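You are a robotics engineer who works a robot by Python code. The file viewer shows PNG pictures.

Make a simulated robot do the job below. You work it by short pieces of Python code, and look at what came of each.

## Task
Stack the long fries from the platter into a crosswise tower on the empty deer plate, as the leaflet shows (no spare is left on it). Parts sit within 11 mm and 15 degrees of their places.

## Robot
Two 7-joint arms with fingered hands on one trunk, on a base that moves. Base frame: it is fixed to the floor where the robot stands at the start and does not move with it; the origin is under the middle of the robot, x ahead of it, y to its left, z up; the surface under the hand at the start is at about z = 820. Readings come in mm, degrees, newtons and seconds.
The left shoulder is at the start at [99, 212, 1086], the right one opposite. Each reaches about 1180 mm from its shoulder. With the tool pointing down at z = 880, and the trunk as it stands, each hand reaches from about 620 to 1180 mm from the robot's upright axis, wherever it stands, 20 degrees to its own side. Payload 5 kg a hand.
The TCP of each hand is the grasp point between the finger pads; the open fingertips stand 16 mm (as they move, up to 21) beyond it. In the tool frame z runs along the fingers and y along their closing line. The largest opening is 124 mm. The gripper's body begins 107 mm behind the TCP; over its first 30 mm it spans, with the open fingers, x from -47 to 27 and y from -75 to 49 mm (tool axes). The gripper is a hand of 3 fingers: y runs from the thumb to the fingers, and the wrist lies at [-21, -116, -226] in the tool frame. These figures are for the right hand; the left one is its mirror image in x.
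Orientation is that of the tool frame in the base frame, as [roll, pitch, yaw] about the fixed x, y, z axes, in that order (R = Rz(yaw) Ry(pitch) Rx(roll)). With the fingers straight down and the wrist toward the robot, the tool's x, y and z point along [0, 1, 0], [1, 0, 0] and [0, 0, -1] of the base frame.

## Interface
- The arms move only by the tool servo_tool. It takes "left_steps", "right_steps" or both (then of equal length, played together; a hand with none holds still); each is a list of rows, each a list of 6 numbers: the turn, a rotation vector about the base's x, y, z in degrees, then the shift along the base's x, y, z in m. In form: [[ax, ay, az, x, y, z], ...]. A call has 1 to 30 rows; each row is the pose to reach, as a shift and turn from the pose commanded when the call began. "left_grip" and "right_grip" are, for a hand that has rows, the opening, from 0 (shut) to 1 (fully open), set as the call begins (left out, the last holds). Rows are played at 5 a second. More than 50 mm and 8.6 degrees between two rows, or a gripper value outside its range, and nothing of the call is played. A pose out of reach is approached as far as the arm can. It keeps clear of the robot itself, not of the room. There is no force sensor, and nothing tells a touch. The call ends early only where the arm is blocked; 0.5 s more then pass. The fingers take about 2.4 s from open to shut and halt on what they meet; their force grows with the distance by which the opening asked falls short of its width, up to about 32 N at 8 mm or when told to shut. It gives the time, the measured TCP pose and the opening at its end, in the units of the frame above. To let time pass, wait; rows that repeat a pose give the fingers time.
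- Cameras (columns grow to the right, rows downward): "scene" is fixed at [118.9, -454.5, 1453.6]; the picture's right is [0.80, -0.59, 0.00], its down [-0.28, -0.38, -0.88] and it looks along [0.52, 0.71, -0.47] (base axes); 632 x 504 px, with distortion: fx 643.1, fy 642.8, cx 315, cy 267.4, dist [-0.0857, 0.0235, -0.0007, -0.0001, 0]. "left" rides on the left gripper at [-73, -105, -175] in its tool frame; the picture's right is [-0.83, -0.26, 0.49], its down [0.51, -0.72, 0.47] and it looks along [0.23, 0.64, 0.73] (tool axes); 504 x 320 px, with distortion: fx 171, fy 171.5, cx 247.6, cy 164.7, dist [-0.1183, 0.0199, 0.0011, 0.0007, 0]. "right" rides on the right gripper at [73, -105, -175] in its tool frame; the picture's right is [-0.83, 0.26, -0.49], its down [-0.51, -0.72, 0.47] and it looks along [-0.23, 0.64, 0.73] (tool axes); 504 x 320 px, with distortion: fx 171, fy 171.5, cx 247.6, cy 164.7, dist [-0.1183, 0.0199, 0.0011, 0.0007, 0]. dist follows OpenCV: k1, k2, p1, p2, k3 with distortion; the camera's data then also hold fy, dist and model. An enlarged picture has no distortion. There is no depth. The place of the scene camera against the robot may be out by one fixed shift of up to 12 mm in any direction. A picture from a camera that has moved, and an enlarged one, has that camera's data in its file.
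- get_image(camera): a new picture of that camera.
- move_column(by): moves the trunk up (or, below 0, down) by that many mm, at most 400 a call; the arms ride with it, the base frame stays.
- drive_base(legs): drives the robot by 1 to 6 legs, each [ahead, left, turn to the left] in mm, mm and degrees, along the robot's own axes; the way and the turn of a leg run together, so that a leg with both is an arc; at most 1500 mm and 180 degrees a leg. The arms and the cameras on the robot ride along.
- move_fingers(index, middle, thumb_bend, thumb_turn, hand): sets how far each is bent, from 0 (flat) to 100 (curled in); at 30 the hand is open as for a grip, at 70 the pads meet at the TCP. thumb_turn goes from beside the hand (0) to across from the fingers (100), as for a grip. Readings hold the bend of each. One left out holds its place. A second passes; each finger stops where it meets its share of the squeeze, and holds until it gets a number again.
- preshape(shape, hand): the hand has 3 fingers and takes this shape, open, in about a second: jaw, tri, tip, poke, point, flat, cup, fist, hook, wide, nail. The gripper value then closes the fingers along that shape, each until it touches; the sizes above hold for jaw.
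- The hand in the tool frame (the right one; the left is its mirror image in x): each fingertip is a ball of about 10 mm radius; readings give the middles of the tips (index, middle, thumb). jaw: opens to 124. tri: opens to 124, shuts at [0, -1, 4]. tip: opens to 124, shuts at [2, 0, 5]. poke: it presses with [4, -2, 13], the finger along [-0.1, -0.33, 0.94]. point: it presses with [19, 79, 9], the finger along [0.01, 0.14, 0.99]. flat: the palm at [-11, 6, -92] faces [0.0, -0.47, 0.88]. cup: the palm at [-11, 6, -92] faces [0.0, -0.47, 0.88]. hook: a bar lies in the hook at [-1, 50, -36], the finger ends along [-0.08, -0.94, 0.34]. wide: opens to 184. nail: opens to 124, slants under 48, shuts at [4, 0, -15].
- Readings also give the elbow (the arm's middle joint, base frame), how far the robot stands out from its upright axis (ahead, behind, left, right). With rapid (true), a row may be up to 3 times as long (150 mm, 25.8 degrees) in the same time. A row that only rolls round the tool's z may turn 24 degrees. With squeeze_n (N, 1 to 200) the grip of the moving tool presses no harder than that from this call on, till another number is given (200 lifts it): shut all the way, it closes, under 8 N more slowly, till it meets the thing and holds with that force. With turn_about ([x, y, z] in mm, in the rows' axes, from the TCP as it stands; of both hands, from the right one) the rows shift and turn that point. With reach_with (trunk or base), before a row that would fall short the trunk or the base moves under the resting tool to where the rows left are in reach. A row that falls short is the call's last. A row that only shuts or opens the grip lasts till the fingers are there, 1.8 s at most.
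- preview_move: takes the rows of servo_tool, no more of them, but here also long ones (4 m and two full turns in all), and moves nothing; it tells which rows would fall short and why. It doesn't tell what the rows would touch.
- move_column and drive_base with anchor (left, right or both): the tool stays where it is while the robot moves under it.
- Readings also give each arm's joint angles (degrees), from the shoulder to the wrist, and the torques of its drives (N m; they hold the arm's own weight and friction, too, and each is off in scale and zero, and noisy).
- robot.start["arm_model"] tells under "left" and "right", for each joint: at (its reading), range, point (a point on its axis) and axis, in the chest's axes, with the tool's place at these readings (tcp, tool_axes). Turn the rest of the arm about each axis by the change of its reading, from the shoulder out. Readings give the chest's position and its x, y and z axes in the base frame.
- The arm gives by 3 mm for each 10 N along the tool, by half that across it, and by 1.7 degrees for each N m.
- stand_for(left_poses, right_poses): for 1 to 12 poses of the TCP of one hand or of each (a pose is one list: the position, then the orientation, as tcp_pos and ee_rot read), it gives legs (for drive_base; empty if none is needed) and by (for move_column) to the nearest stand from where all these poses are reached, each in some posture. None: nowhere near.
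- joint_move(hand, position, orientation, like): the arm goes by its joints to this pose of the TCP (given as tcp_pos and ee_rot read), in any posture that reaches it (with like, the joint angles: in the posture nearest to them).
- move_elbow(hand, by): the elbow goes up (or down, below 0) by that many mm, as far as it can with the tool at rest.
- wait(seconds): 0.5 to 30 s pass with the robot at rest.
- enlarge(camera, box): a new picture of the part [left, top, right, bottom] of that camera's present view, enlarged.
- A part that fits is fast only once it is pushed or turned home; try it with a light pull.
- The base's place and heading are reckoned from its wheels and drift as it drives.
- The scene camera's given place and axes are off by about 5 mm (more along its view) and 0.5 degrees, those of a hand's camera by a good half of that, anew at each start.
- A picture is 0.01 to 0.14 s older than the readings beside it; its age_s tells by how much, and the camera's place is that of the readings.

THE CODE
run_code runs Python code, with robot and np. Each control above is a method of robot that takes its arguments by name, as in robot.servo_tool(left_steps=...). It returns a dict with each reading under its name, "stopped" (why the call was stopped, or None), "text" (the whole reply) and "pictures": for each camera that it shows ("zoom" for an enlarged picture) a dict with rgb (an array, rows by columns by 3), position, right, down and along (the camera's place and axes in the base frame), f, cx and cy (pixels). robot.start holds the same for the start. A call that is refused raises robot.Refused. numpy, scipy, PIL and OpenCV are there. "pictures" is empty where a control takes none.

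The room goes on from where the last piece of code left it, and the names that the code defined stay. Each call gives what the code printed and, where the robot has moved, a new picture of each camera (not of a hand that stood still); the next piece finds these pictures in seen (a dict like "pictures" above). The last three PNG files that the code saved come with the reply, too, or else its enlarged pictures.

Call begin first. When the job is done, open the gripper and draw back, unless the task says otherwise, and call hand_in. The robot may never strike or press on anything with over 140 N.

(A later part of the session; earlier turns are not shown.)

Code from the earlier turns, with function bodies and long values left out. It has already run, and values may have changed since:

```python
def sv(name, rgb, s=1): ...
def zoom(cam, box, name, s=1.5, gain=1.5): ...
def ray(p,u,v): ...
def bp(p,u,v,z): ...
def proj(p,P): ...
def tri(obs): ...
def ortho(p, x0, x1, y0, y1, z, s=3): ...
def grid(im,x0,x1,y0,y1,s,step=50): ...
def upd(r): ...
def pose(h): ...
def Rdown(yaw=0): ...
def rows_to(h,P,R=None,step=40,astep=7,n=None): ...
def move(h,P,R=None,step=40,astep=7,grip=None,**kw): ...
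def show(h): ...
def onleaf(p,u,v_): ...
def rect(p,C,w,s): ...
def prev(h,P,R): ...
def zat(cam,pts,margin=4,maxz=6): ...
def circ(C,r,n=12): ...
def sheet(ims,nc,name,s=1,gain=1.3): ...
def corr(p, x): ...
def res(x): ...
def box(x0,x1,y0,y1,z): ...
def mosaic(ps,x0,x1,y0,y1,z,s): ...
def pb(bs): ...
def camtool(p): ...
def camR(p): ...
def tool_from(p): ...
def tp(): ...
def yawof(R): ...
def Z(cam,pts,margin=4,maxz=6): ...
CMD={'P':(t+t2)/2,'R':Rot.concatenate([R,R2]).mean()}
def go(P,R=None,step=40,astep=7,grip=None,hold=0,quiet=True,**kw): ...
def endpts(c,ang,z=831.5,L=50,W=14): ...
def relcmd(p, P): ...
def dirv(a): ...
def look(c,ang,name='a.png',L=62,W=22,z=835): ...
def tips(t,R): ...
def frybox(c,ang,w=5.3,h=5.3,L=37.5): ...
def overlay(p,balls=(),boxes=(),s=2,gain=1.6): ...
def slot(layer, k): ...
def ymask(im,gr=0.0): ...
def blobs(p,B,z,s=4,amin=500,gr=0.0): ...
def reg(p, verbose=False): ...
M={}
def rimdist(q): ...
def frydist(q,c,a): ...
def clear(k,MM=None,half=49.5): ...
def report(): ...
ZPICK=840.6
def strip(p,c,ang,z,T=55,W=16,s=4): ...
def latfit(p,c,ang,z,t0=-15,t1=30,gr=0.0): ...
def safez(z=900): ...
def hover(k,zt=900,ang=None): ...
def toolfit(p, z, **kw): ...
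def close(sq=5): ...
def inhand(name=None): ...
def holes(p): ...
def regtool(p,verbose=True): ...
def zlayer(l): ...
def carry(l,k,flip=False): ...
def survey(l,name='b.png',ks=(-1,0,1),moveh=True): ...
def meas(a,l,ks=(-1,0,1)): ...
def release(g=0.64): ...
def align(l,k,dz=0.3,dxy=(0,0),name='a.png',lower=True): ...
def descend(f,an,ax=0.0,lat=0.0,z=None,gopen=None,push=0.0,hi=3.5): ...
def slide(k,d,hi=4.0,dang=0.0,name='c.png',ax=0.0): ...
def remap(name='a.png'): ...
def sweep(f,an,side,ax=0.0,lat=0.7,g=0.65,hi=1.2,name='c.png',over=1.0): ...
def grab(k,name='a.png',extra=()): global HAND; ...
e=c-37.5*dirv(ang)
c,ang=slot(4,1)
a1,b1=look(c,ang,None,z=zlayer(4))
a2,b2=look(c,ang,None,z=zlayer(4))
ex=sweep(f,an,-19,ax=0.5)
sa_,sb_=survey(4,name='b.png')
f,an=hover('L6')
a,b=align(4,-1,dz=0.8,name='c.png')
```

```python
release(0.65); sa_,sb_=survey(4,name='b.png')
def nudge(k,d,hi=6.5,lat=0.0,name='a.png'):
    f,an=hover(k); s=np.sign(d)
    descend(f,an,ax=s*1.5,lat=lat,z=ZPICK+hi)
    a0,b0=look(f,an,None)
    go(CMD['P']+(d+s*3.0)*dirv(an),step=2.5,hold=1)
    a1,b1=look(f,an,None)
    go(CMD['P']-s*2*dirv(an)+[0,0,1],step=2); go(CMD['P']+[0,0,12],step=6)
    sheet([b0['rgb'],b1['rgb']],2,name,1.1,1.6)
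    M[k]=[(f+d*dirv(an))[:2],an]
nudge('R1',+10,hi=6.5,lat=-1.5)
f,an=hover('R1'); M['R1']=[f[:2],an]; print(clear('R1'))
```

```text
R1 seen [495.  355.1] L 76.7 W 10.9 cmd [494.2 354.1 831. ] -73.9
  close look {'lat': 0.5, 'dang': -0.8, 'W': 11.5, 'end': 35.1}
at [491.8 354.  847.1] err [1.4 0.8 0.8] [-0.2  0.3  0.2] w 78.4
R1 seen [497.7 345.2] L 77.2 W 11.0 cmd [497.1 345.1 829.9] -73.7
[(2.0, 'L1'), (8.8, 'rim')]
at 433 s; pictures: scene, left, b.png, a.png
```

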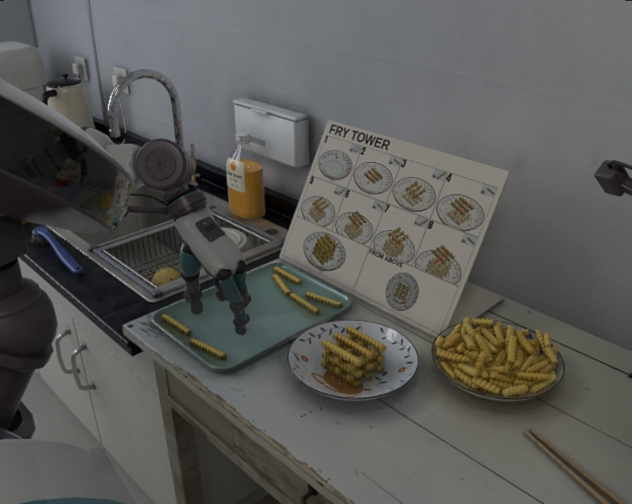

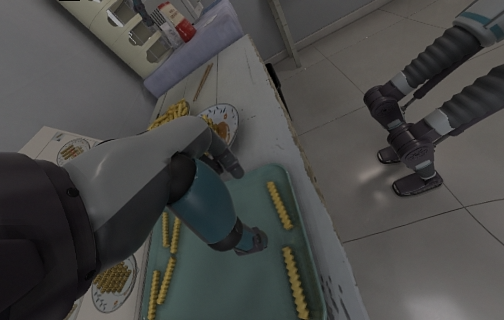

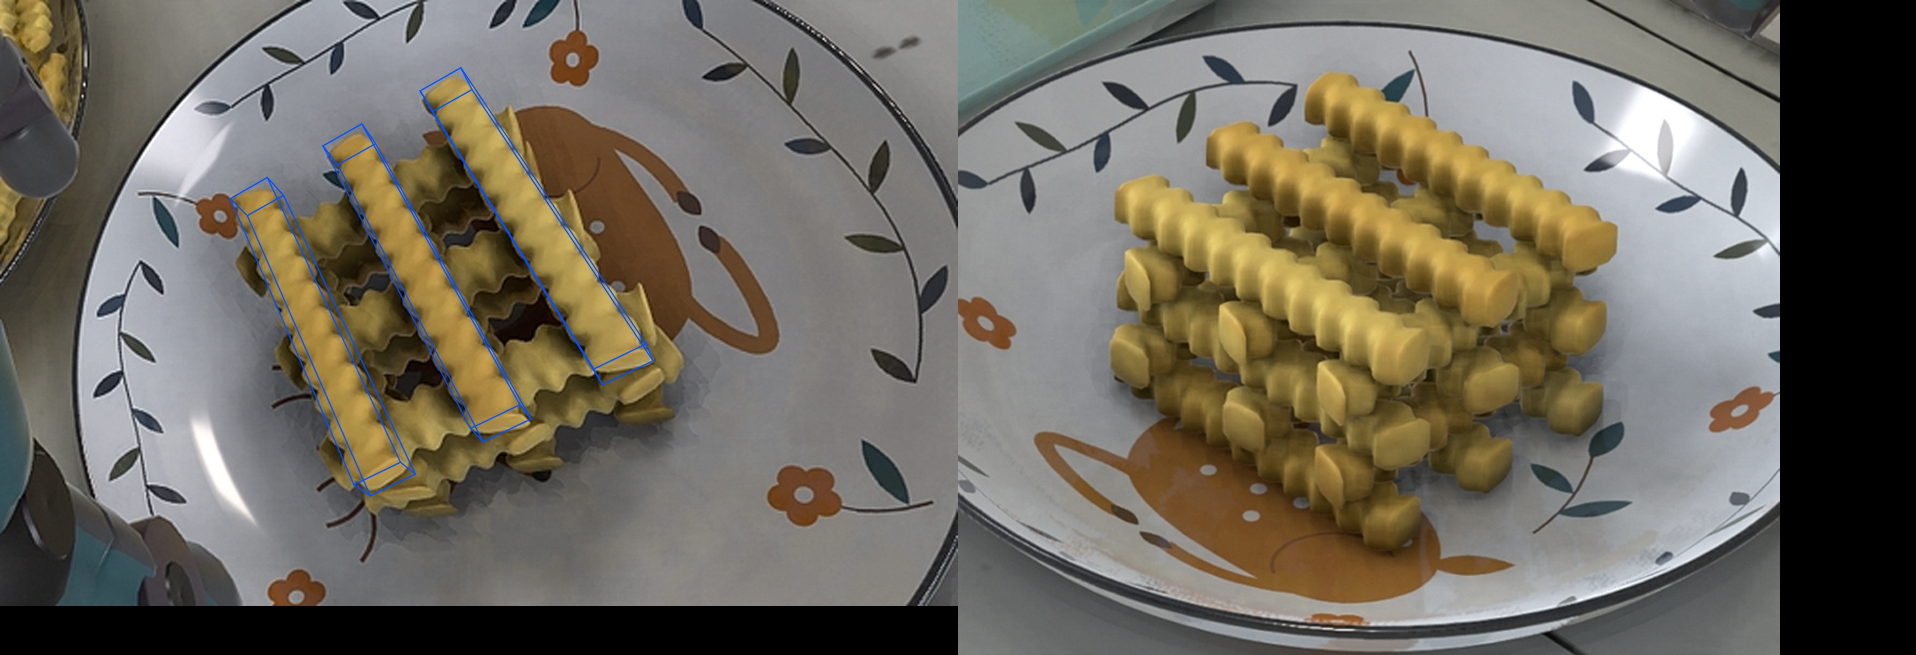

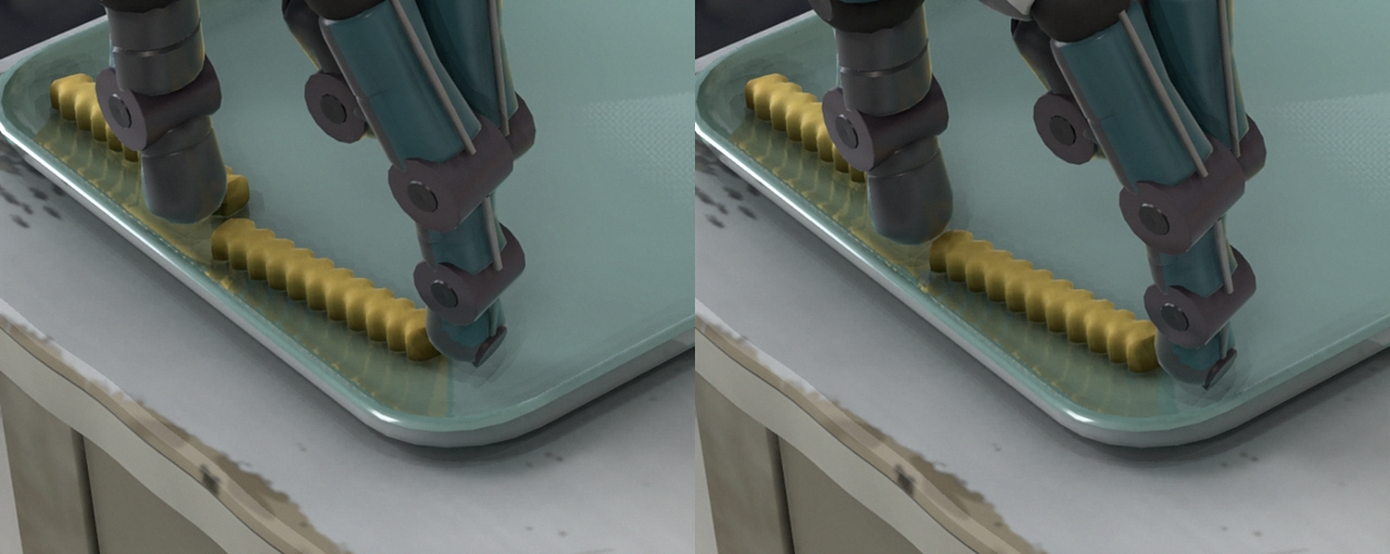

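```python
descend(f,an,lat=0.5,ax=0.5); grab('R1'); carry(5,1); a,b=align(5,1,dz=0.8,dxy=(0.3,0),name='c.png')
```

```text
close look {'lat': -1.8, 'dang': -0.2, 'W': 11.5, 'end': 38.1}
at [496.7 344.5 840.6] err [ 0.3 -0.2  0.8] [-0.1  0.4  0. ] w 78.3
  shut 71.0 [-0.5, 44.4, 5.1] [0.5, -47.7, 3.9]
  in hand {'lat': -1.3, 'dang': -0.1, 'W': 11.6, 'end': 38.4} w 71.0
  in hand {'lat': -1.3, 'dang': -0.4, 'W': 11.4, 'end': 38.1} w 70.7
reg 4 [-0.31 -0.2  -0.41  0.01 -0.02  0.02]
  fit {'lat': -2.4, 'dang': 1.0, 'W': 13.2, 'end': 38.1} fry at [649.  189.5 894.3] want [650.3 191.2] yaw 6.8 tcp-cmd [ 0.8 -0.1 -0.8]
at [652.  193.  895.6] err [0.5 0.1 0.3] [-0.1  0.1 -0.1] w 70.7
at 445 s; pictures: scene, left, a.png, c.png
```

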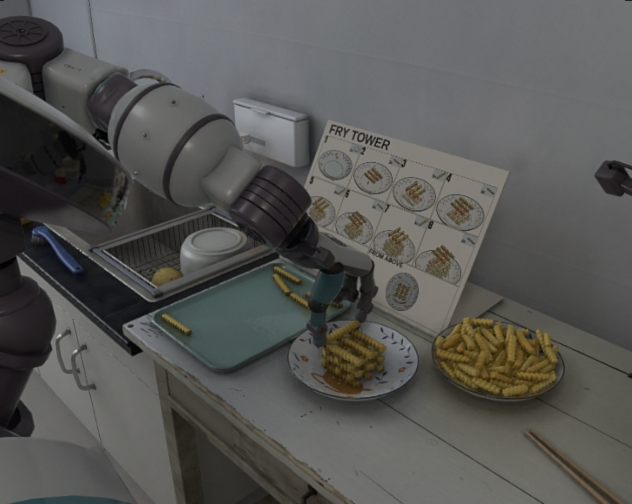

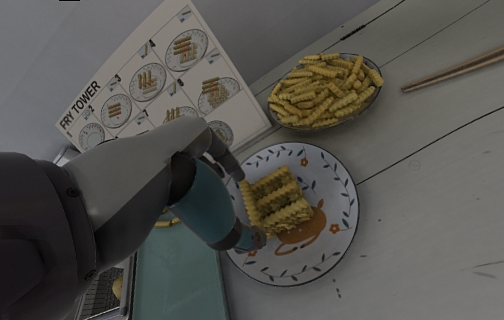

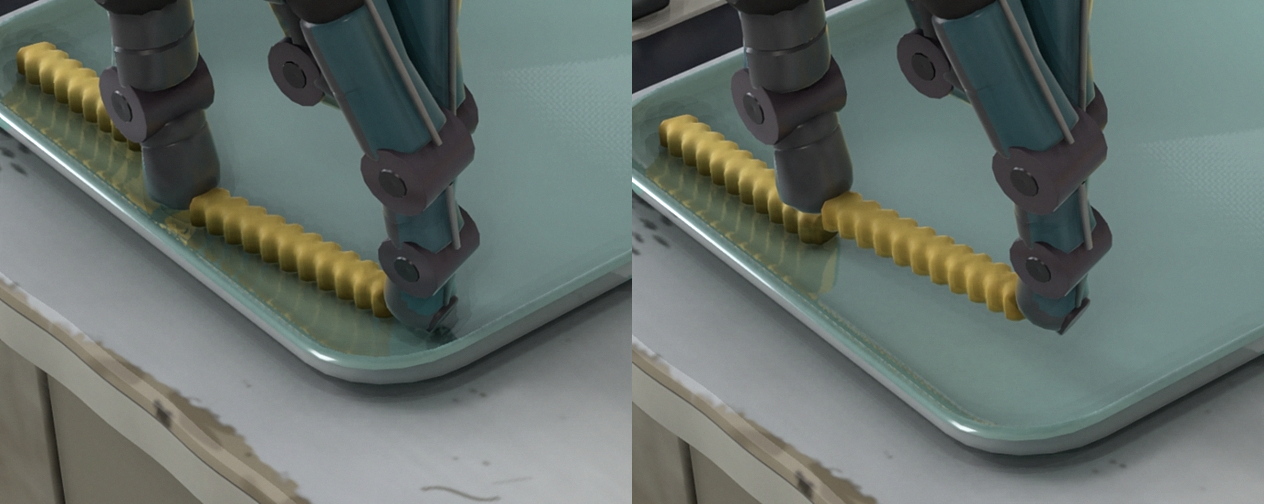

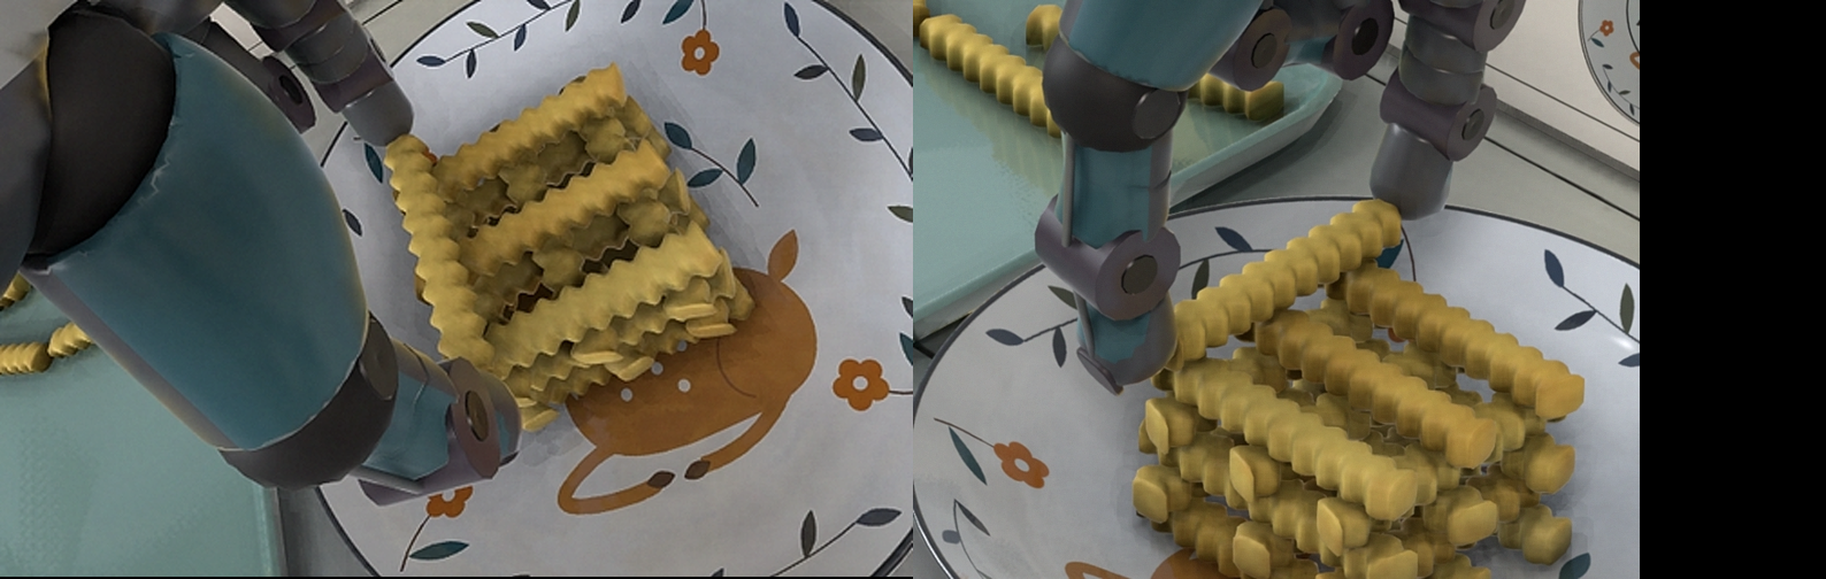

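```python
go(CMD['P']+[0,-0.4,-0.5]); release(0.65); sa_,sb_=survey(5,name='b.png')
nudge('L1',+18,hi=7.0,lat=0.3)
f,an=hover('L1'); M['L1']=[f[:2],an]; print(clear('L1'))
```

```text
L1 seen [484.9 442.1] L 76.3 W 10.6 cmd [485.7 442.9 832.8] -80.4
  close look {'lat': 0.0, 'dang': -0.5, 'W': 11.2, 'end': 38.1}
at [486.9 440.6 847.6] err [ 0.8 -0.9  0. ] [-0.   0.1 -0.1] w 78.3
L1 seen [488.3 424.1] L 76.6 W 10.7 cmd [489.6 424.1 832.3] -79.9
[(8.9, 'rim'), (16.7, 'rim')]
at 462 s; pictures: scene, left, b.png, a.png
```

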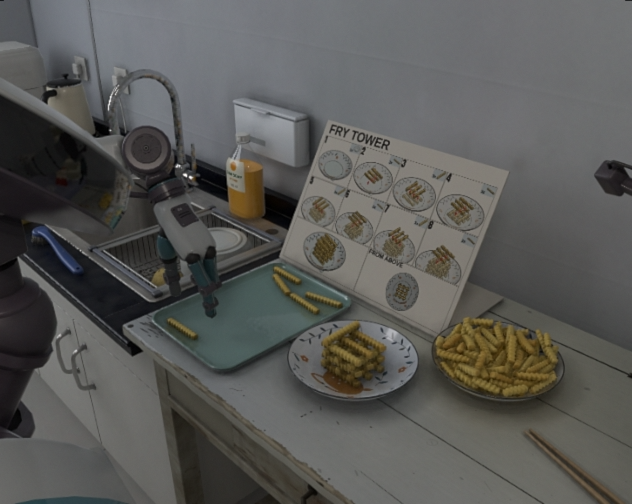

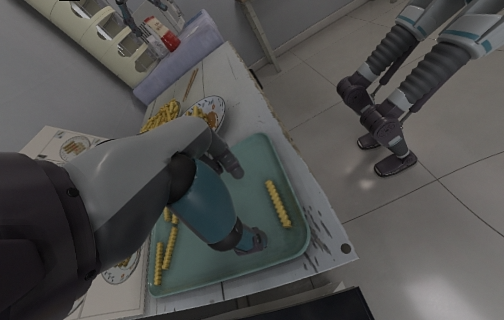

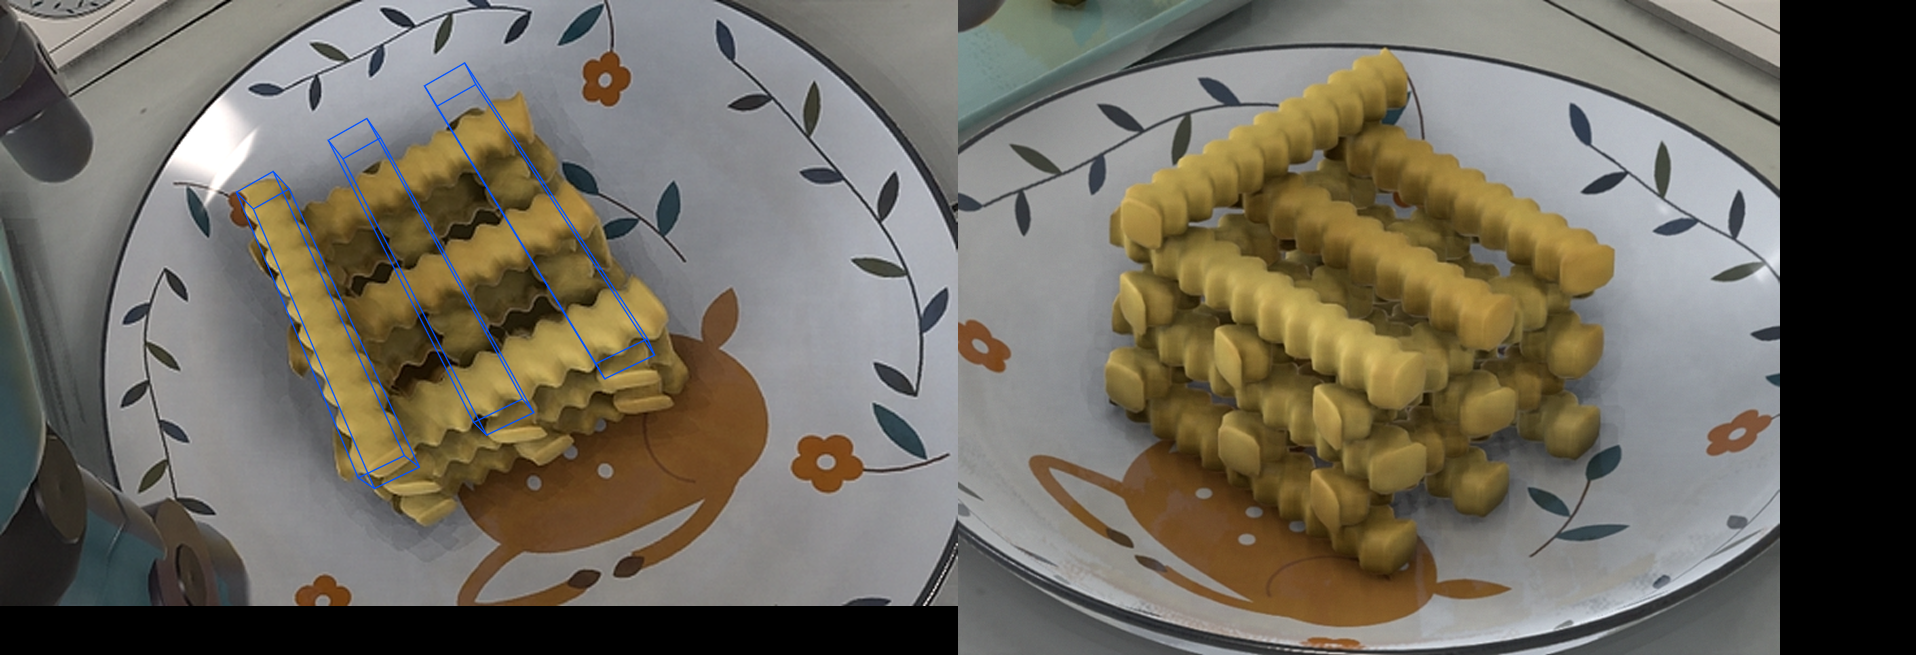

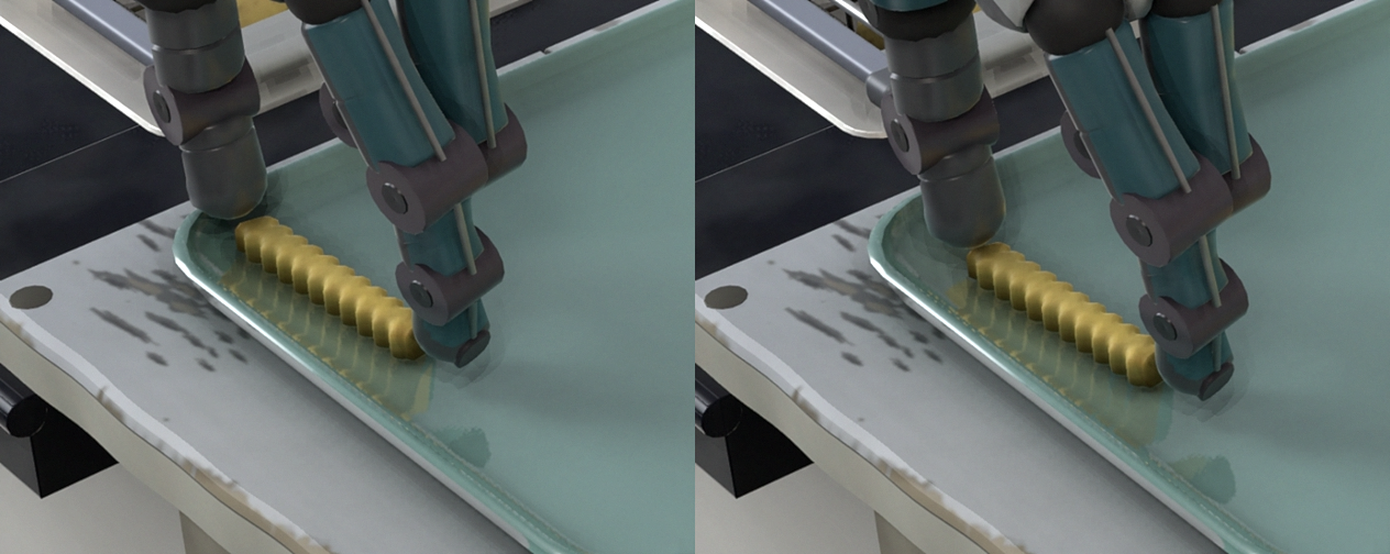

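```python
descend(f,an,lat=0.6); grab('L1'); carry(5,0); a,b=align(5,0,dz=0.6,dxy=(0.3,0),name='c.png')
```

```text
close look {'lat': -1.5, 'dang': -0.2, 'W': 11.3, 'end': 37.6}
at [489.4 425.2 840.6] err [-0.3  0.1 -0.6] [0. 0. 0.] w 78.2
  shut 71.0 [0.2, 43.2, 5.0] [0.3, -46.9, 4.7]
  in hand {'lat': -0.1, 'dang': -0.2, 'W': 11.3, 'end': 38.6} w 71.0
  in hand {'lat': -0.2, 'dang': -0.3, 'W': 11.3, 'end': 38.4} w 70.8
reg 7 [ 0.54  0.27 -0.68 -0.04  0.03  0.01]
  fit {'lat': -0.7, 'dang': 0.7, 'W': 15.8, 'end': 39.1} fry at [652.4 164.  894. ] want [653.4 165.3] yaw 6.9 tcp-cmd [ 0.5 -0.8 -1.4]
at [654.9 166.7 895.7] err [ 0.6  0.6 -1.3] [-0.2 -0.1  0.3] w 70.7
at 475 s; pictures: scene, left, a.png, c.png
```

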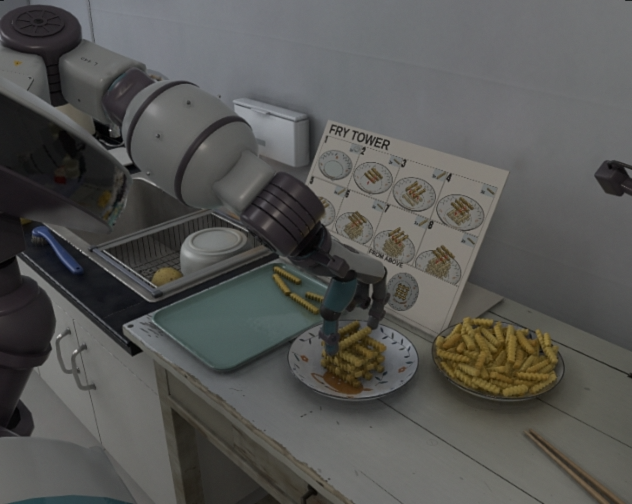

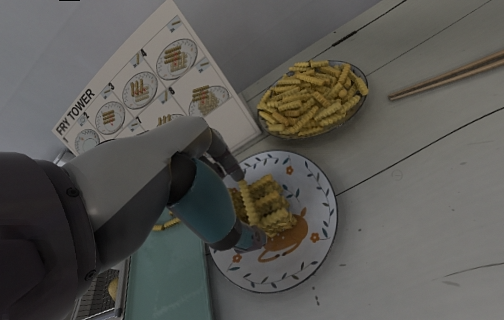

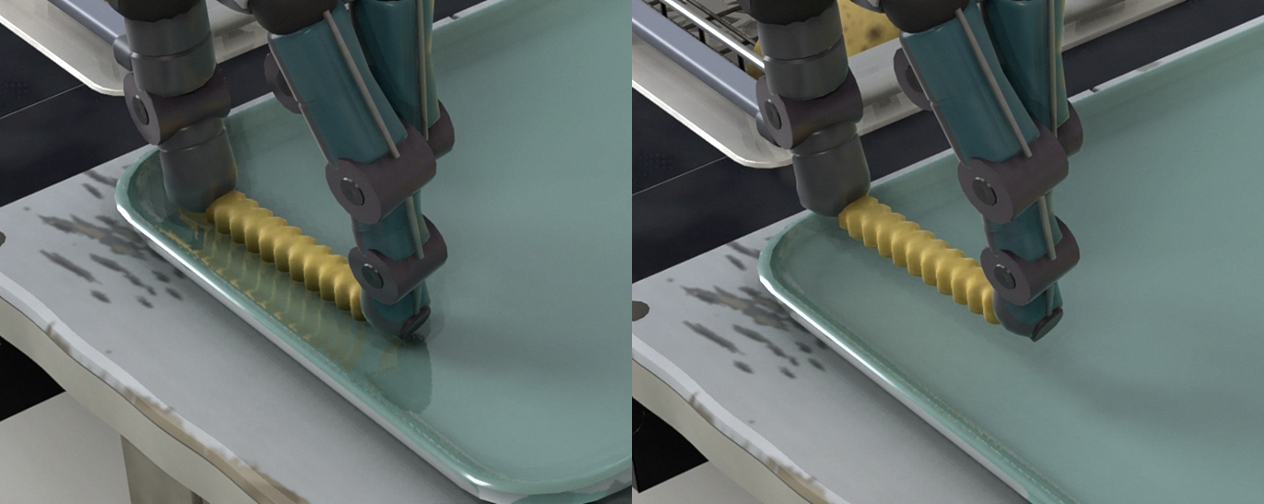

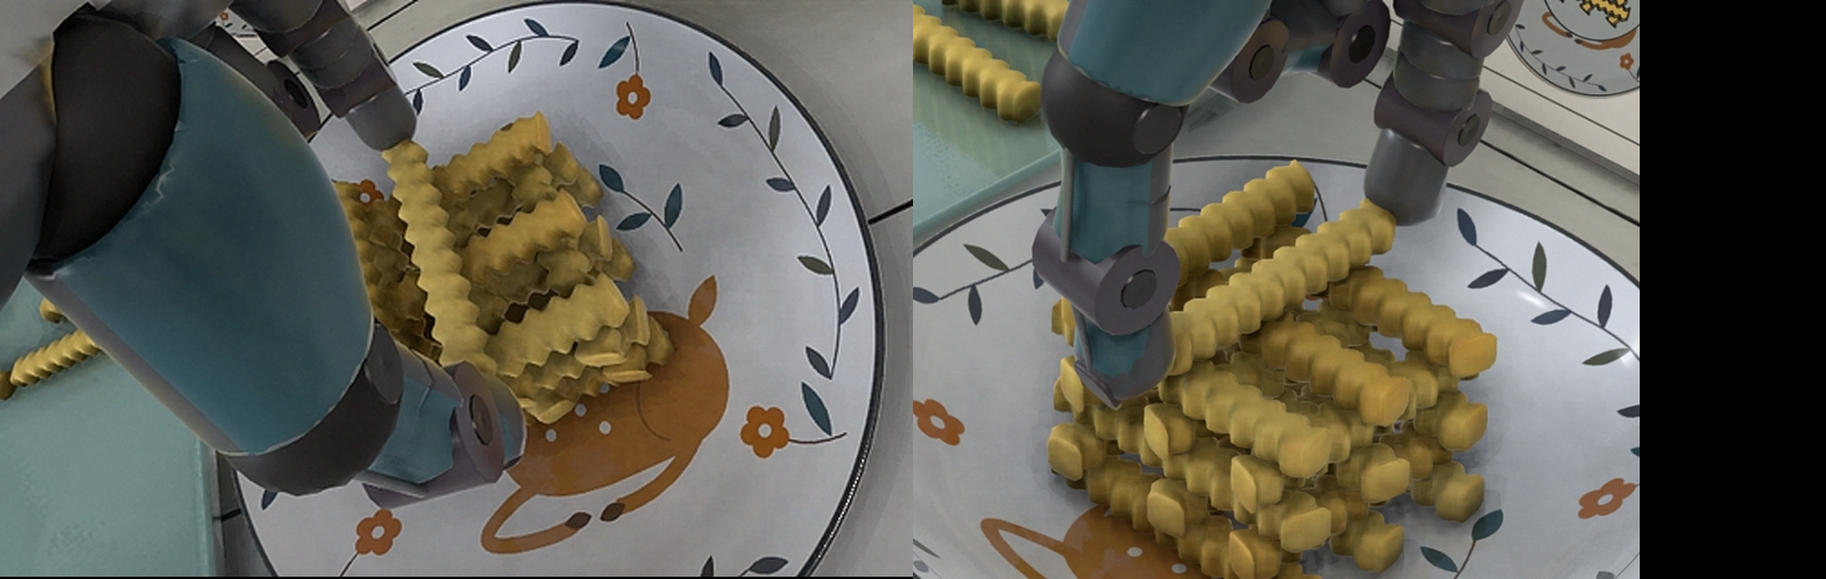

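```python
release(0.65); sa_,sb_=survey(5,name='b.png')
f,an=hover('R8'); ex=sweep(f,an,-22,ax=-0.5); grab('R8',extra=ex); carry(5,-1); a,b=align(5,-1,dz=0.6,dxy=(0.0,0),name='c.png')
```

```text
R8 seen [704.8 363.8] L 75.9 W 10.8 cmd [704.5 363.  833.1] -87.6
  close look {'lat': -0.8, 'dang': -0.2, 'W': 11.6, 'end': 41.1}
at [683.4 360.7 841.8] err [1.  1.7 0.2] [-0.   0.2  0.2] w 79.9
  swept {'lat': 0.3, 'dang': -0.6, 'W': 11.9, 'end': 39.9}
at [706.1 361.6 840.6] err [0.1 0.5 0.9] [-0.   0.2  0.3] w 80.0
  shut 70.9 [0.2, 43.8, 4.9] [0.2, -47.4, 3.8]
  in hand {'lat': -0.4, 'dang': -0.0, 'W': 11.7, 'end': 38.6} w 70.9
  in hand {'lat': -0.3, 'dang': -0.3, 'W': 11.4, 'end': 38.4} w 70.8
reg 4 [ 0.32 -0.15 -0.48 -0.04  0.01  0.03]
  fit {'lat': -0.7, 'dang': -0.7, 'W': 15.8, 'end': 38.4} fry at [656.3 137.5 894.1] want [656.2 139.4] yaw 6.9 tcp-cmd [ 1.5 -1.2 -0.7]
at [657.  141.4 895.6] err [ 2.7 -0.1 -1.7] [-0.4  0.1 -0. ] w 70.6
at 502 s; pictures: scene, left, b.png, a.png, c.png
```

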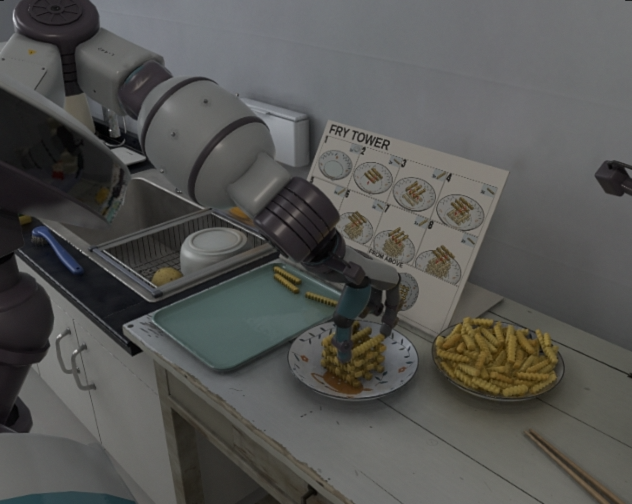

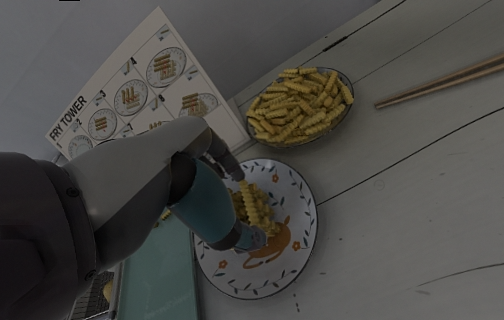

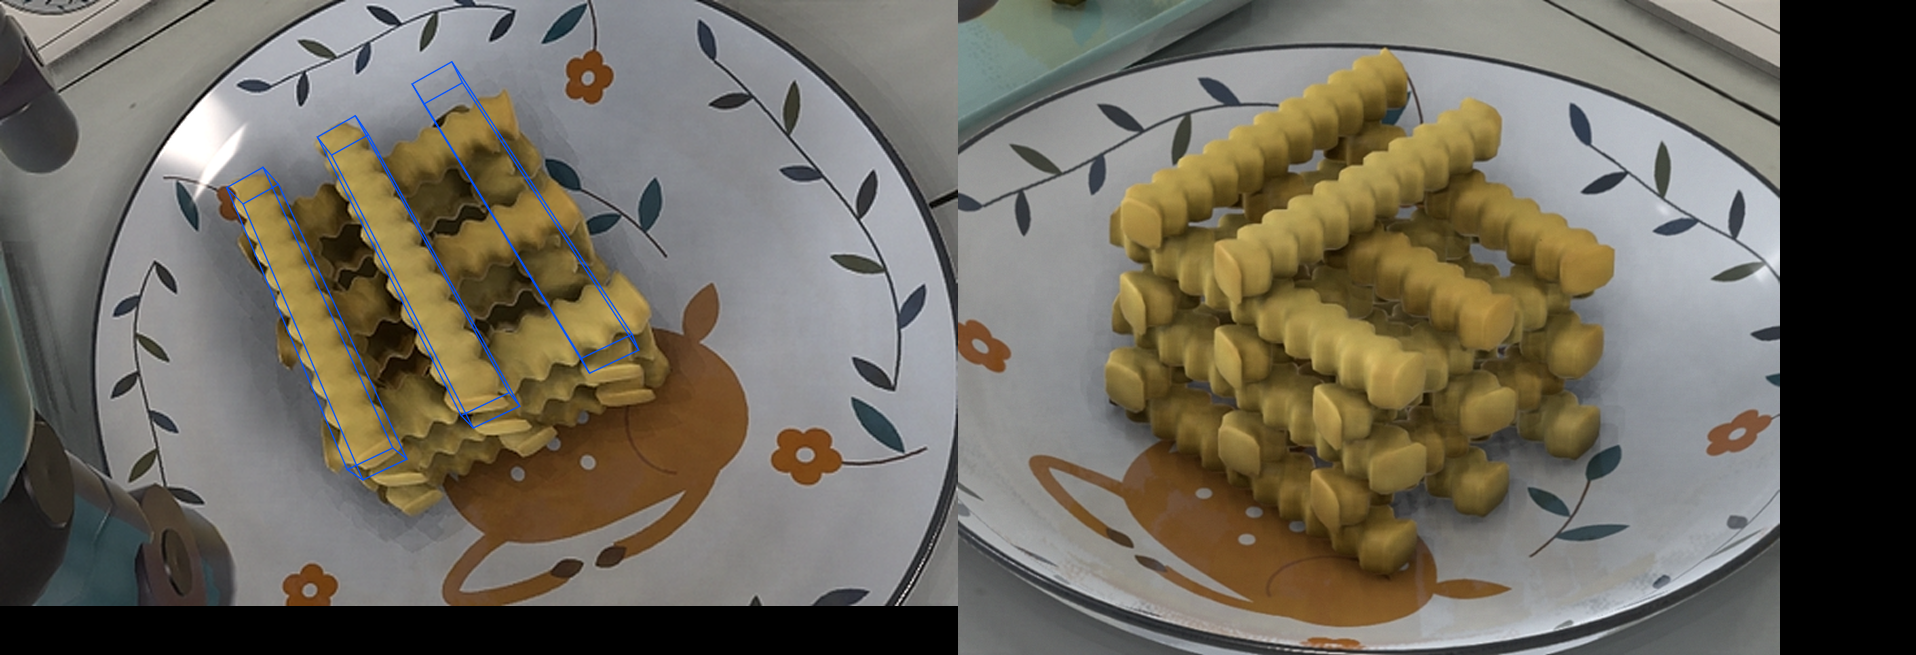

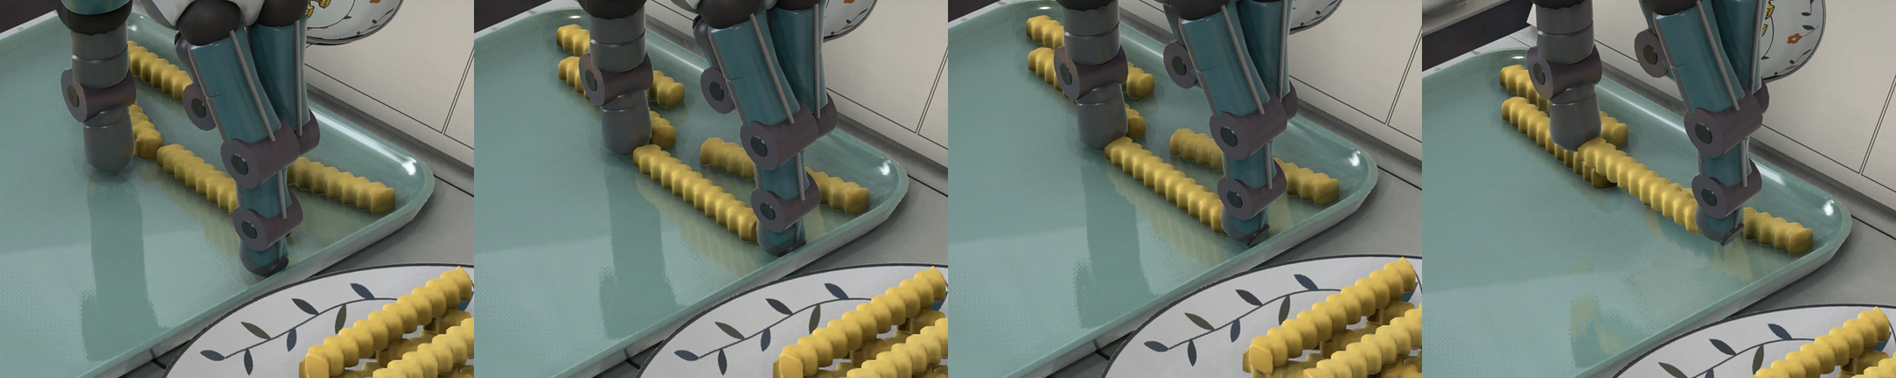

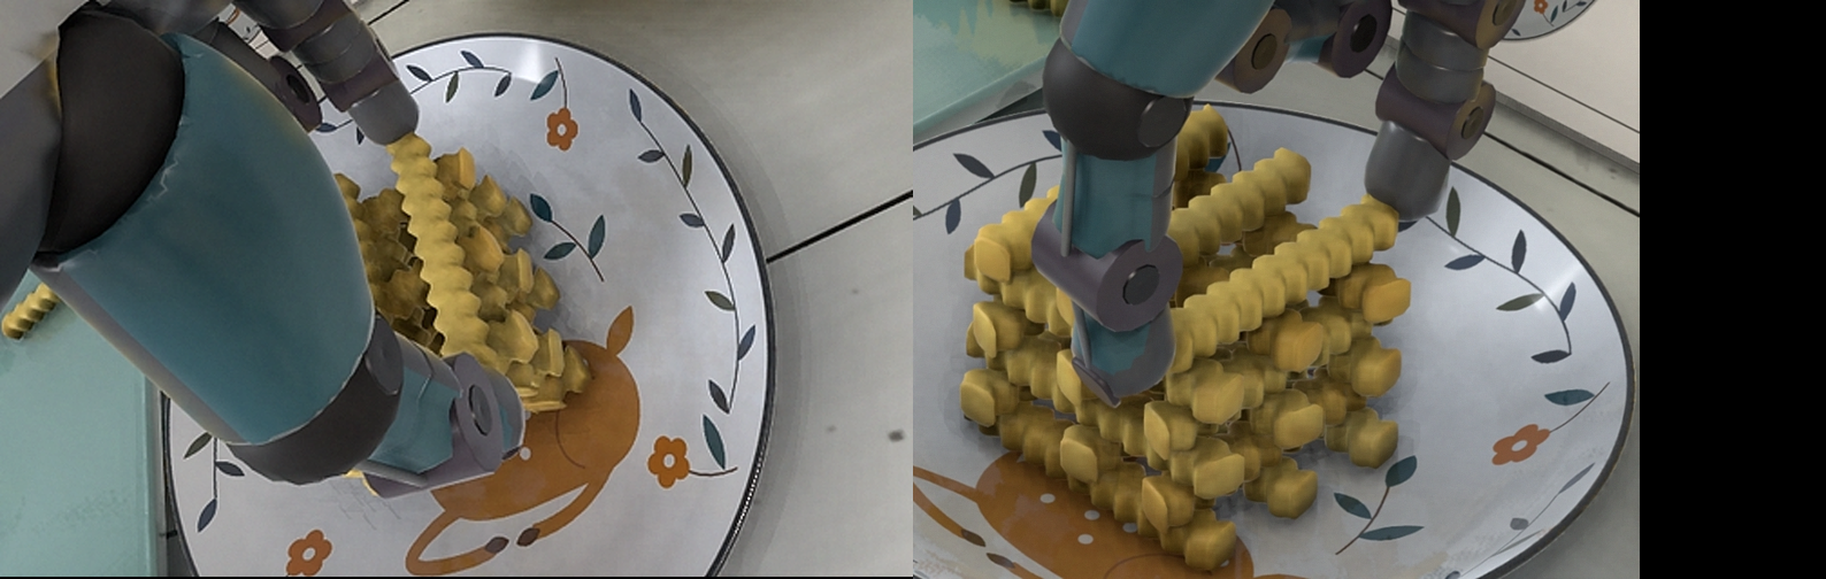

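```python
release(0.65); sa_,sb_=survey(5,name='b.png'); remap()
```

```text
L9 [720.3 446.3] -91.6 [(-0.3, 'L10'), (-0.9, 'R9')]
L10 [739.1 470.4] -85.3 [(-5.7, 'rim'), (8.1, 'L9')]
R9 [740.1 355.5] -69.6 [(-2.7, 'L9'), (-9.2, 'rim')]
at 510 s; pictures: scene, left, b.png, a.png
```

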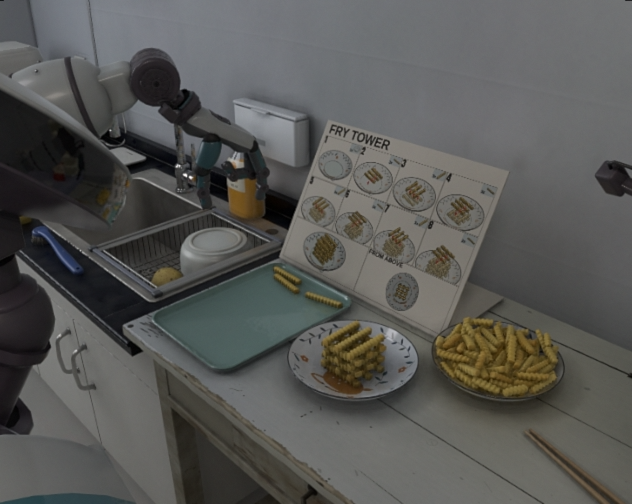

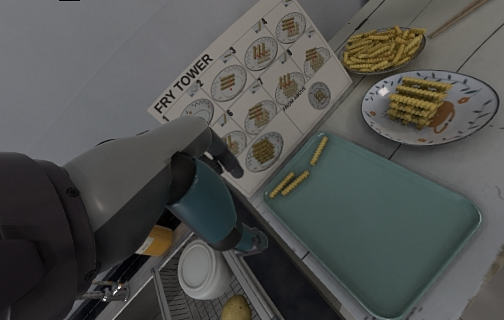

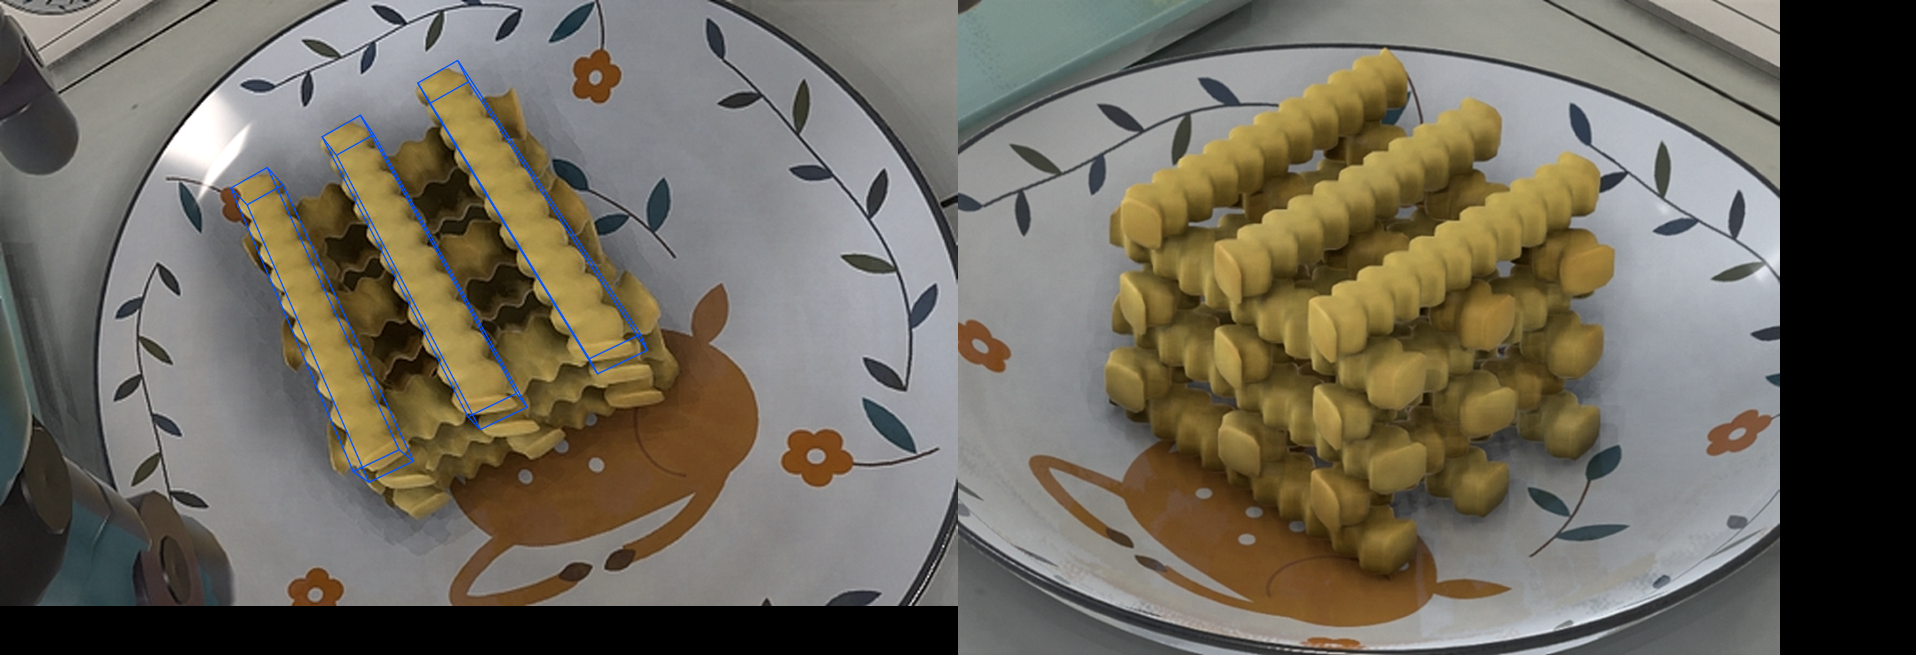

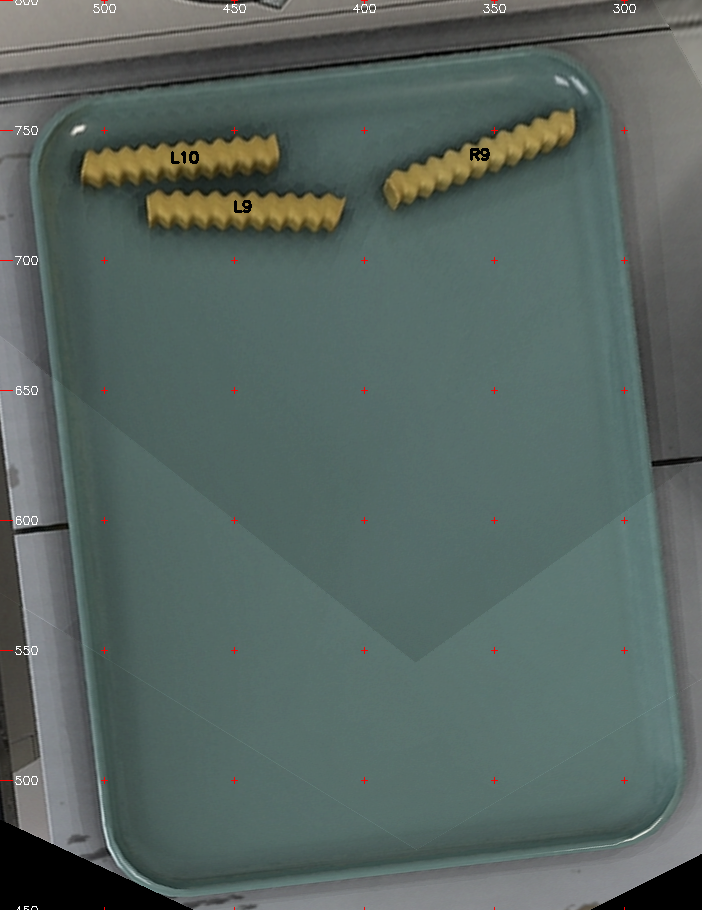

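```python
f,an=hover('L9'); ex=sweep(f,an,-8,ax=0.0); grab('L9',extra=ex); carry(6,1); a,b=align(6,1,dz=0.6,name='c.png')
```

```text
L9 seen [720.3 444.6] L 76.6 W 11.1 cmd [720.7 444.8 831.6] -91.2
  close look {'lat': 0.2, 'dang': -0.4, 'W': 11.7, 'end': 39.4}
at [714.5 444.2 841.8] err [ 1.2 -0.4 -1.5] [ 0.2  0.3 -0.1] w 81.6
  swept {'lat': -1.9, 'dang': -0.3, 'W': 12.0, 'end': 40.1}
at [721.9 444.1 840.6] err [1.1 1.1 0. ] [ 0.   0.3 -0.2] w 81.6
  shut 71.3 [0.2, 44.1, 5.6] [-0.5, -47.5, 4.1]
  in hand {'lat': -2.1, 'dang': -0.4, 'W': 11.9, 'end': 39.4} w 71.3
  in hand {'lat': -1.1, 'dang': -4.2, 'W': 12.4, 'end': 38.9} w 71.4
reg 4 [ 1.01 -0.11 -0.32 -0.01  0.06 -0.05]
  fit {'lat': -2.4, 'dang': -0.1, 'W': 13.5, 'end': 38.6} fry at [677.6 169.6 903.4] want [679.  168.4] yaw -83.4 tcp-cmd [ 0.4  0.2 -2.1]
at [680.5 166.5 906.3] err [ 0.2 -1.2 -0.6] [ 0.1  0.  -0.2] w 71.3
at 529 s; pictures: scene, left, a.png, c.png
```

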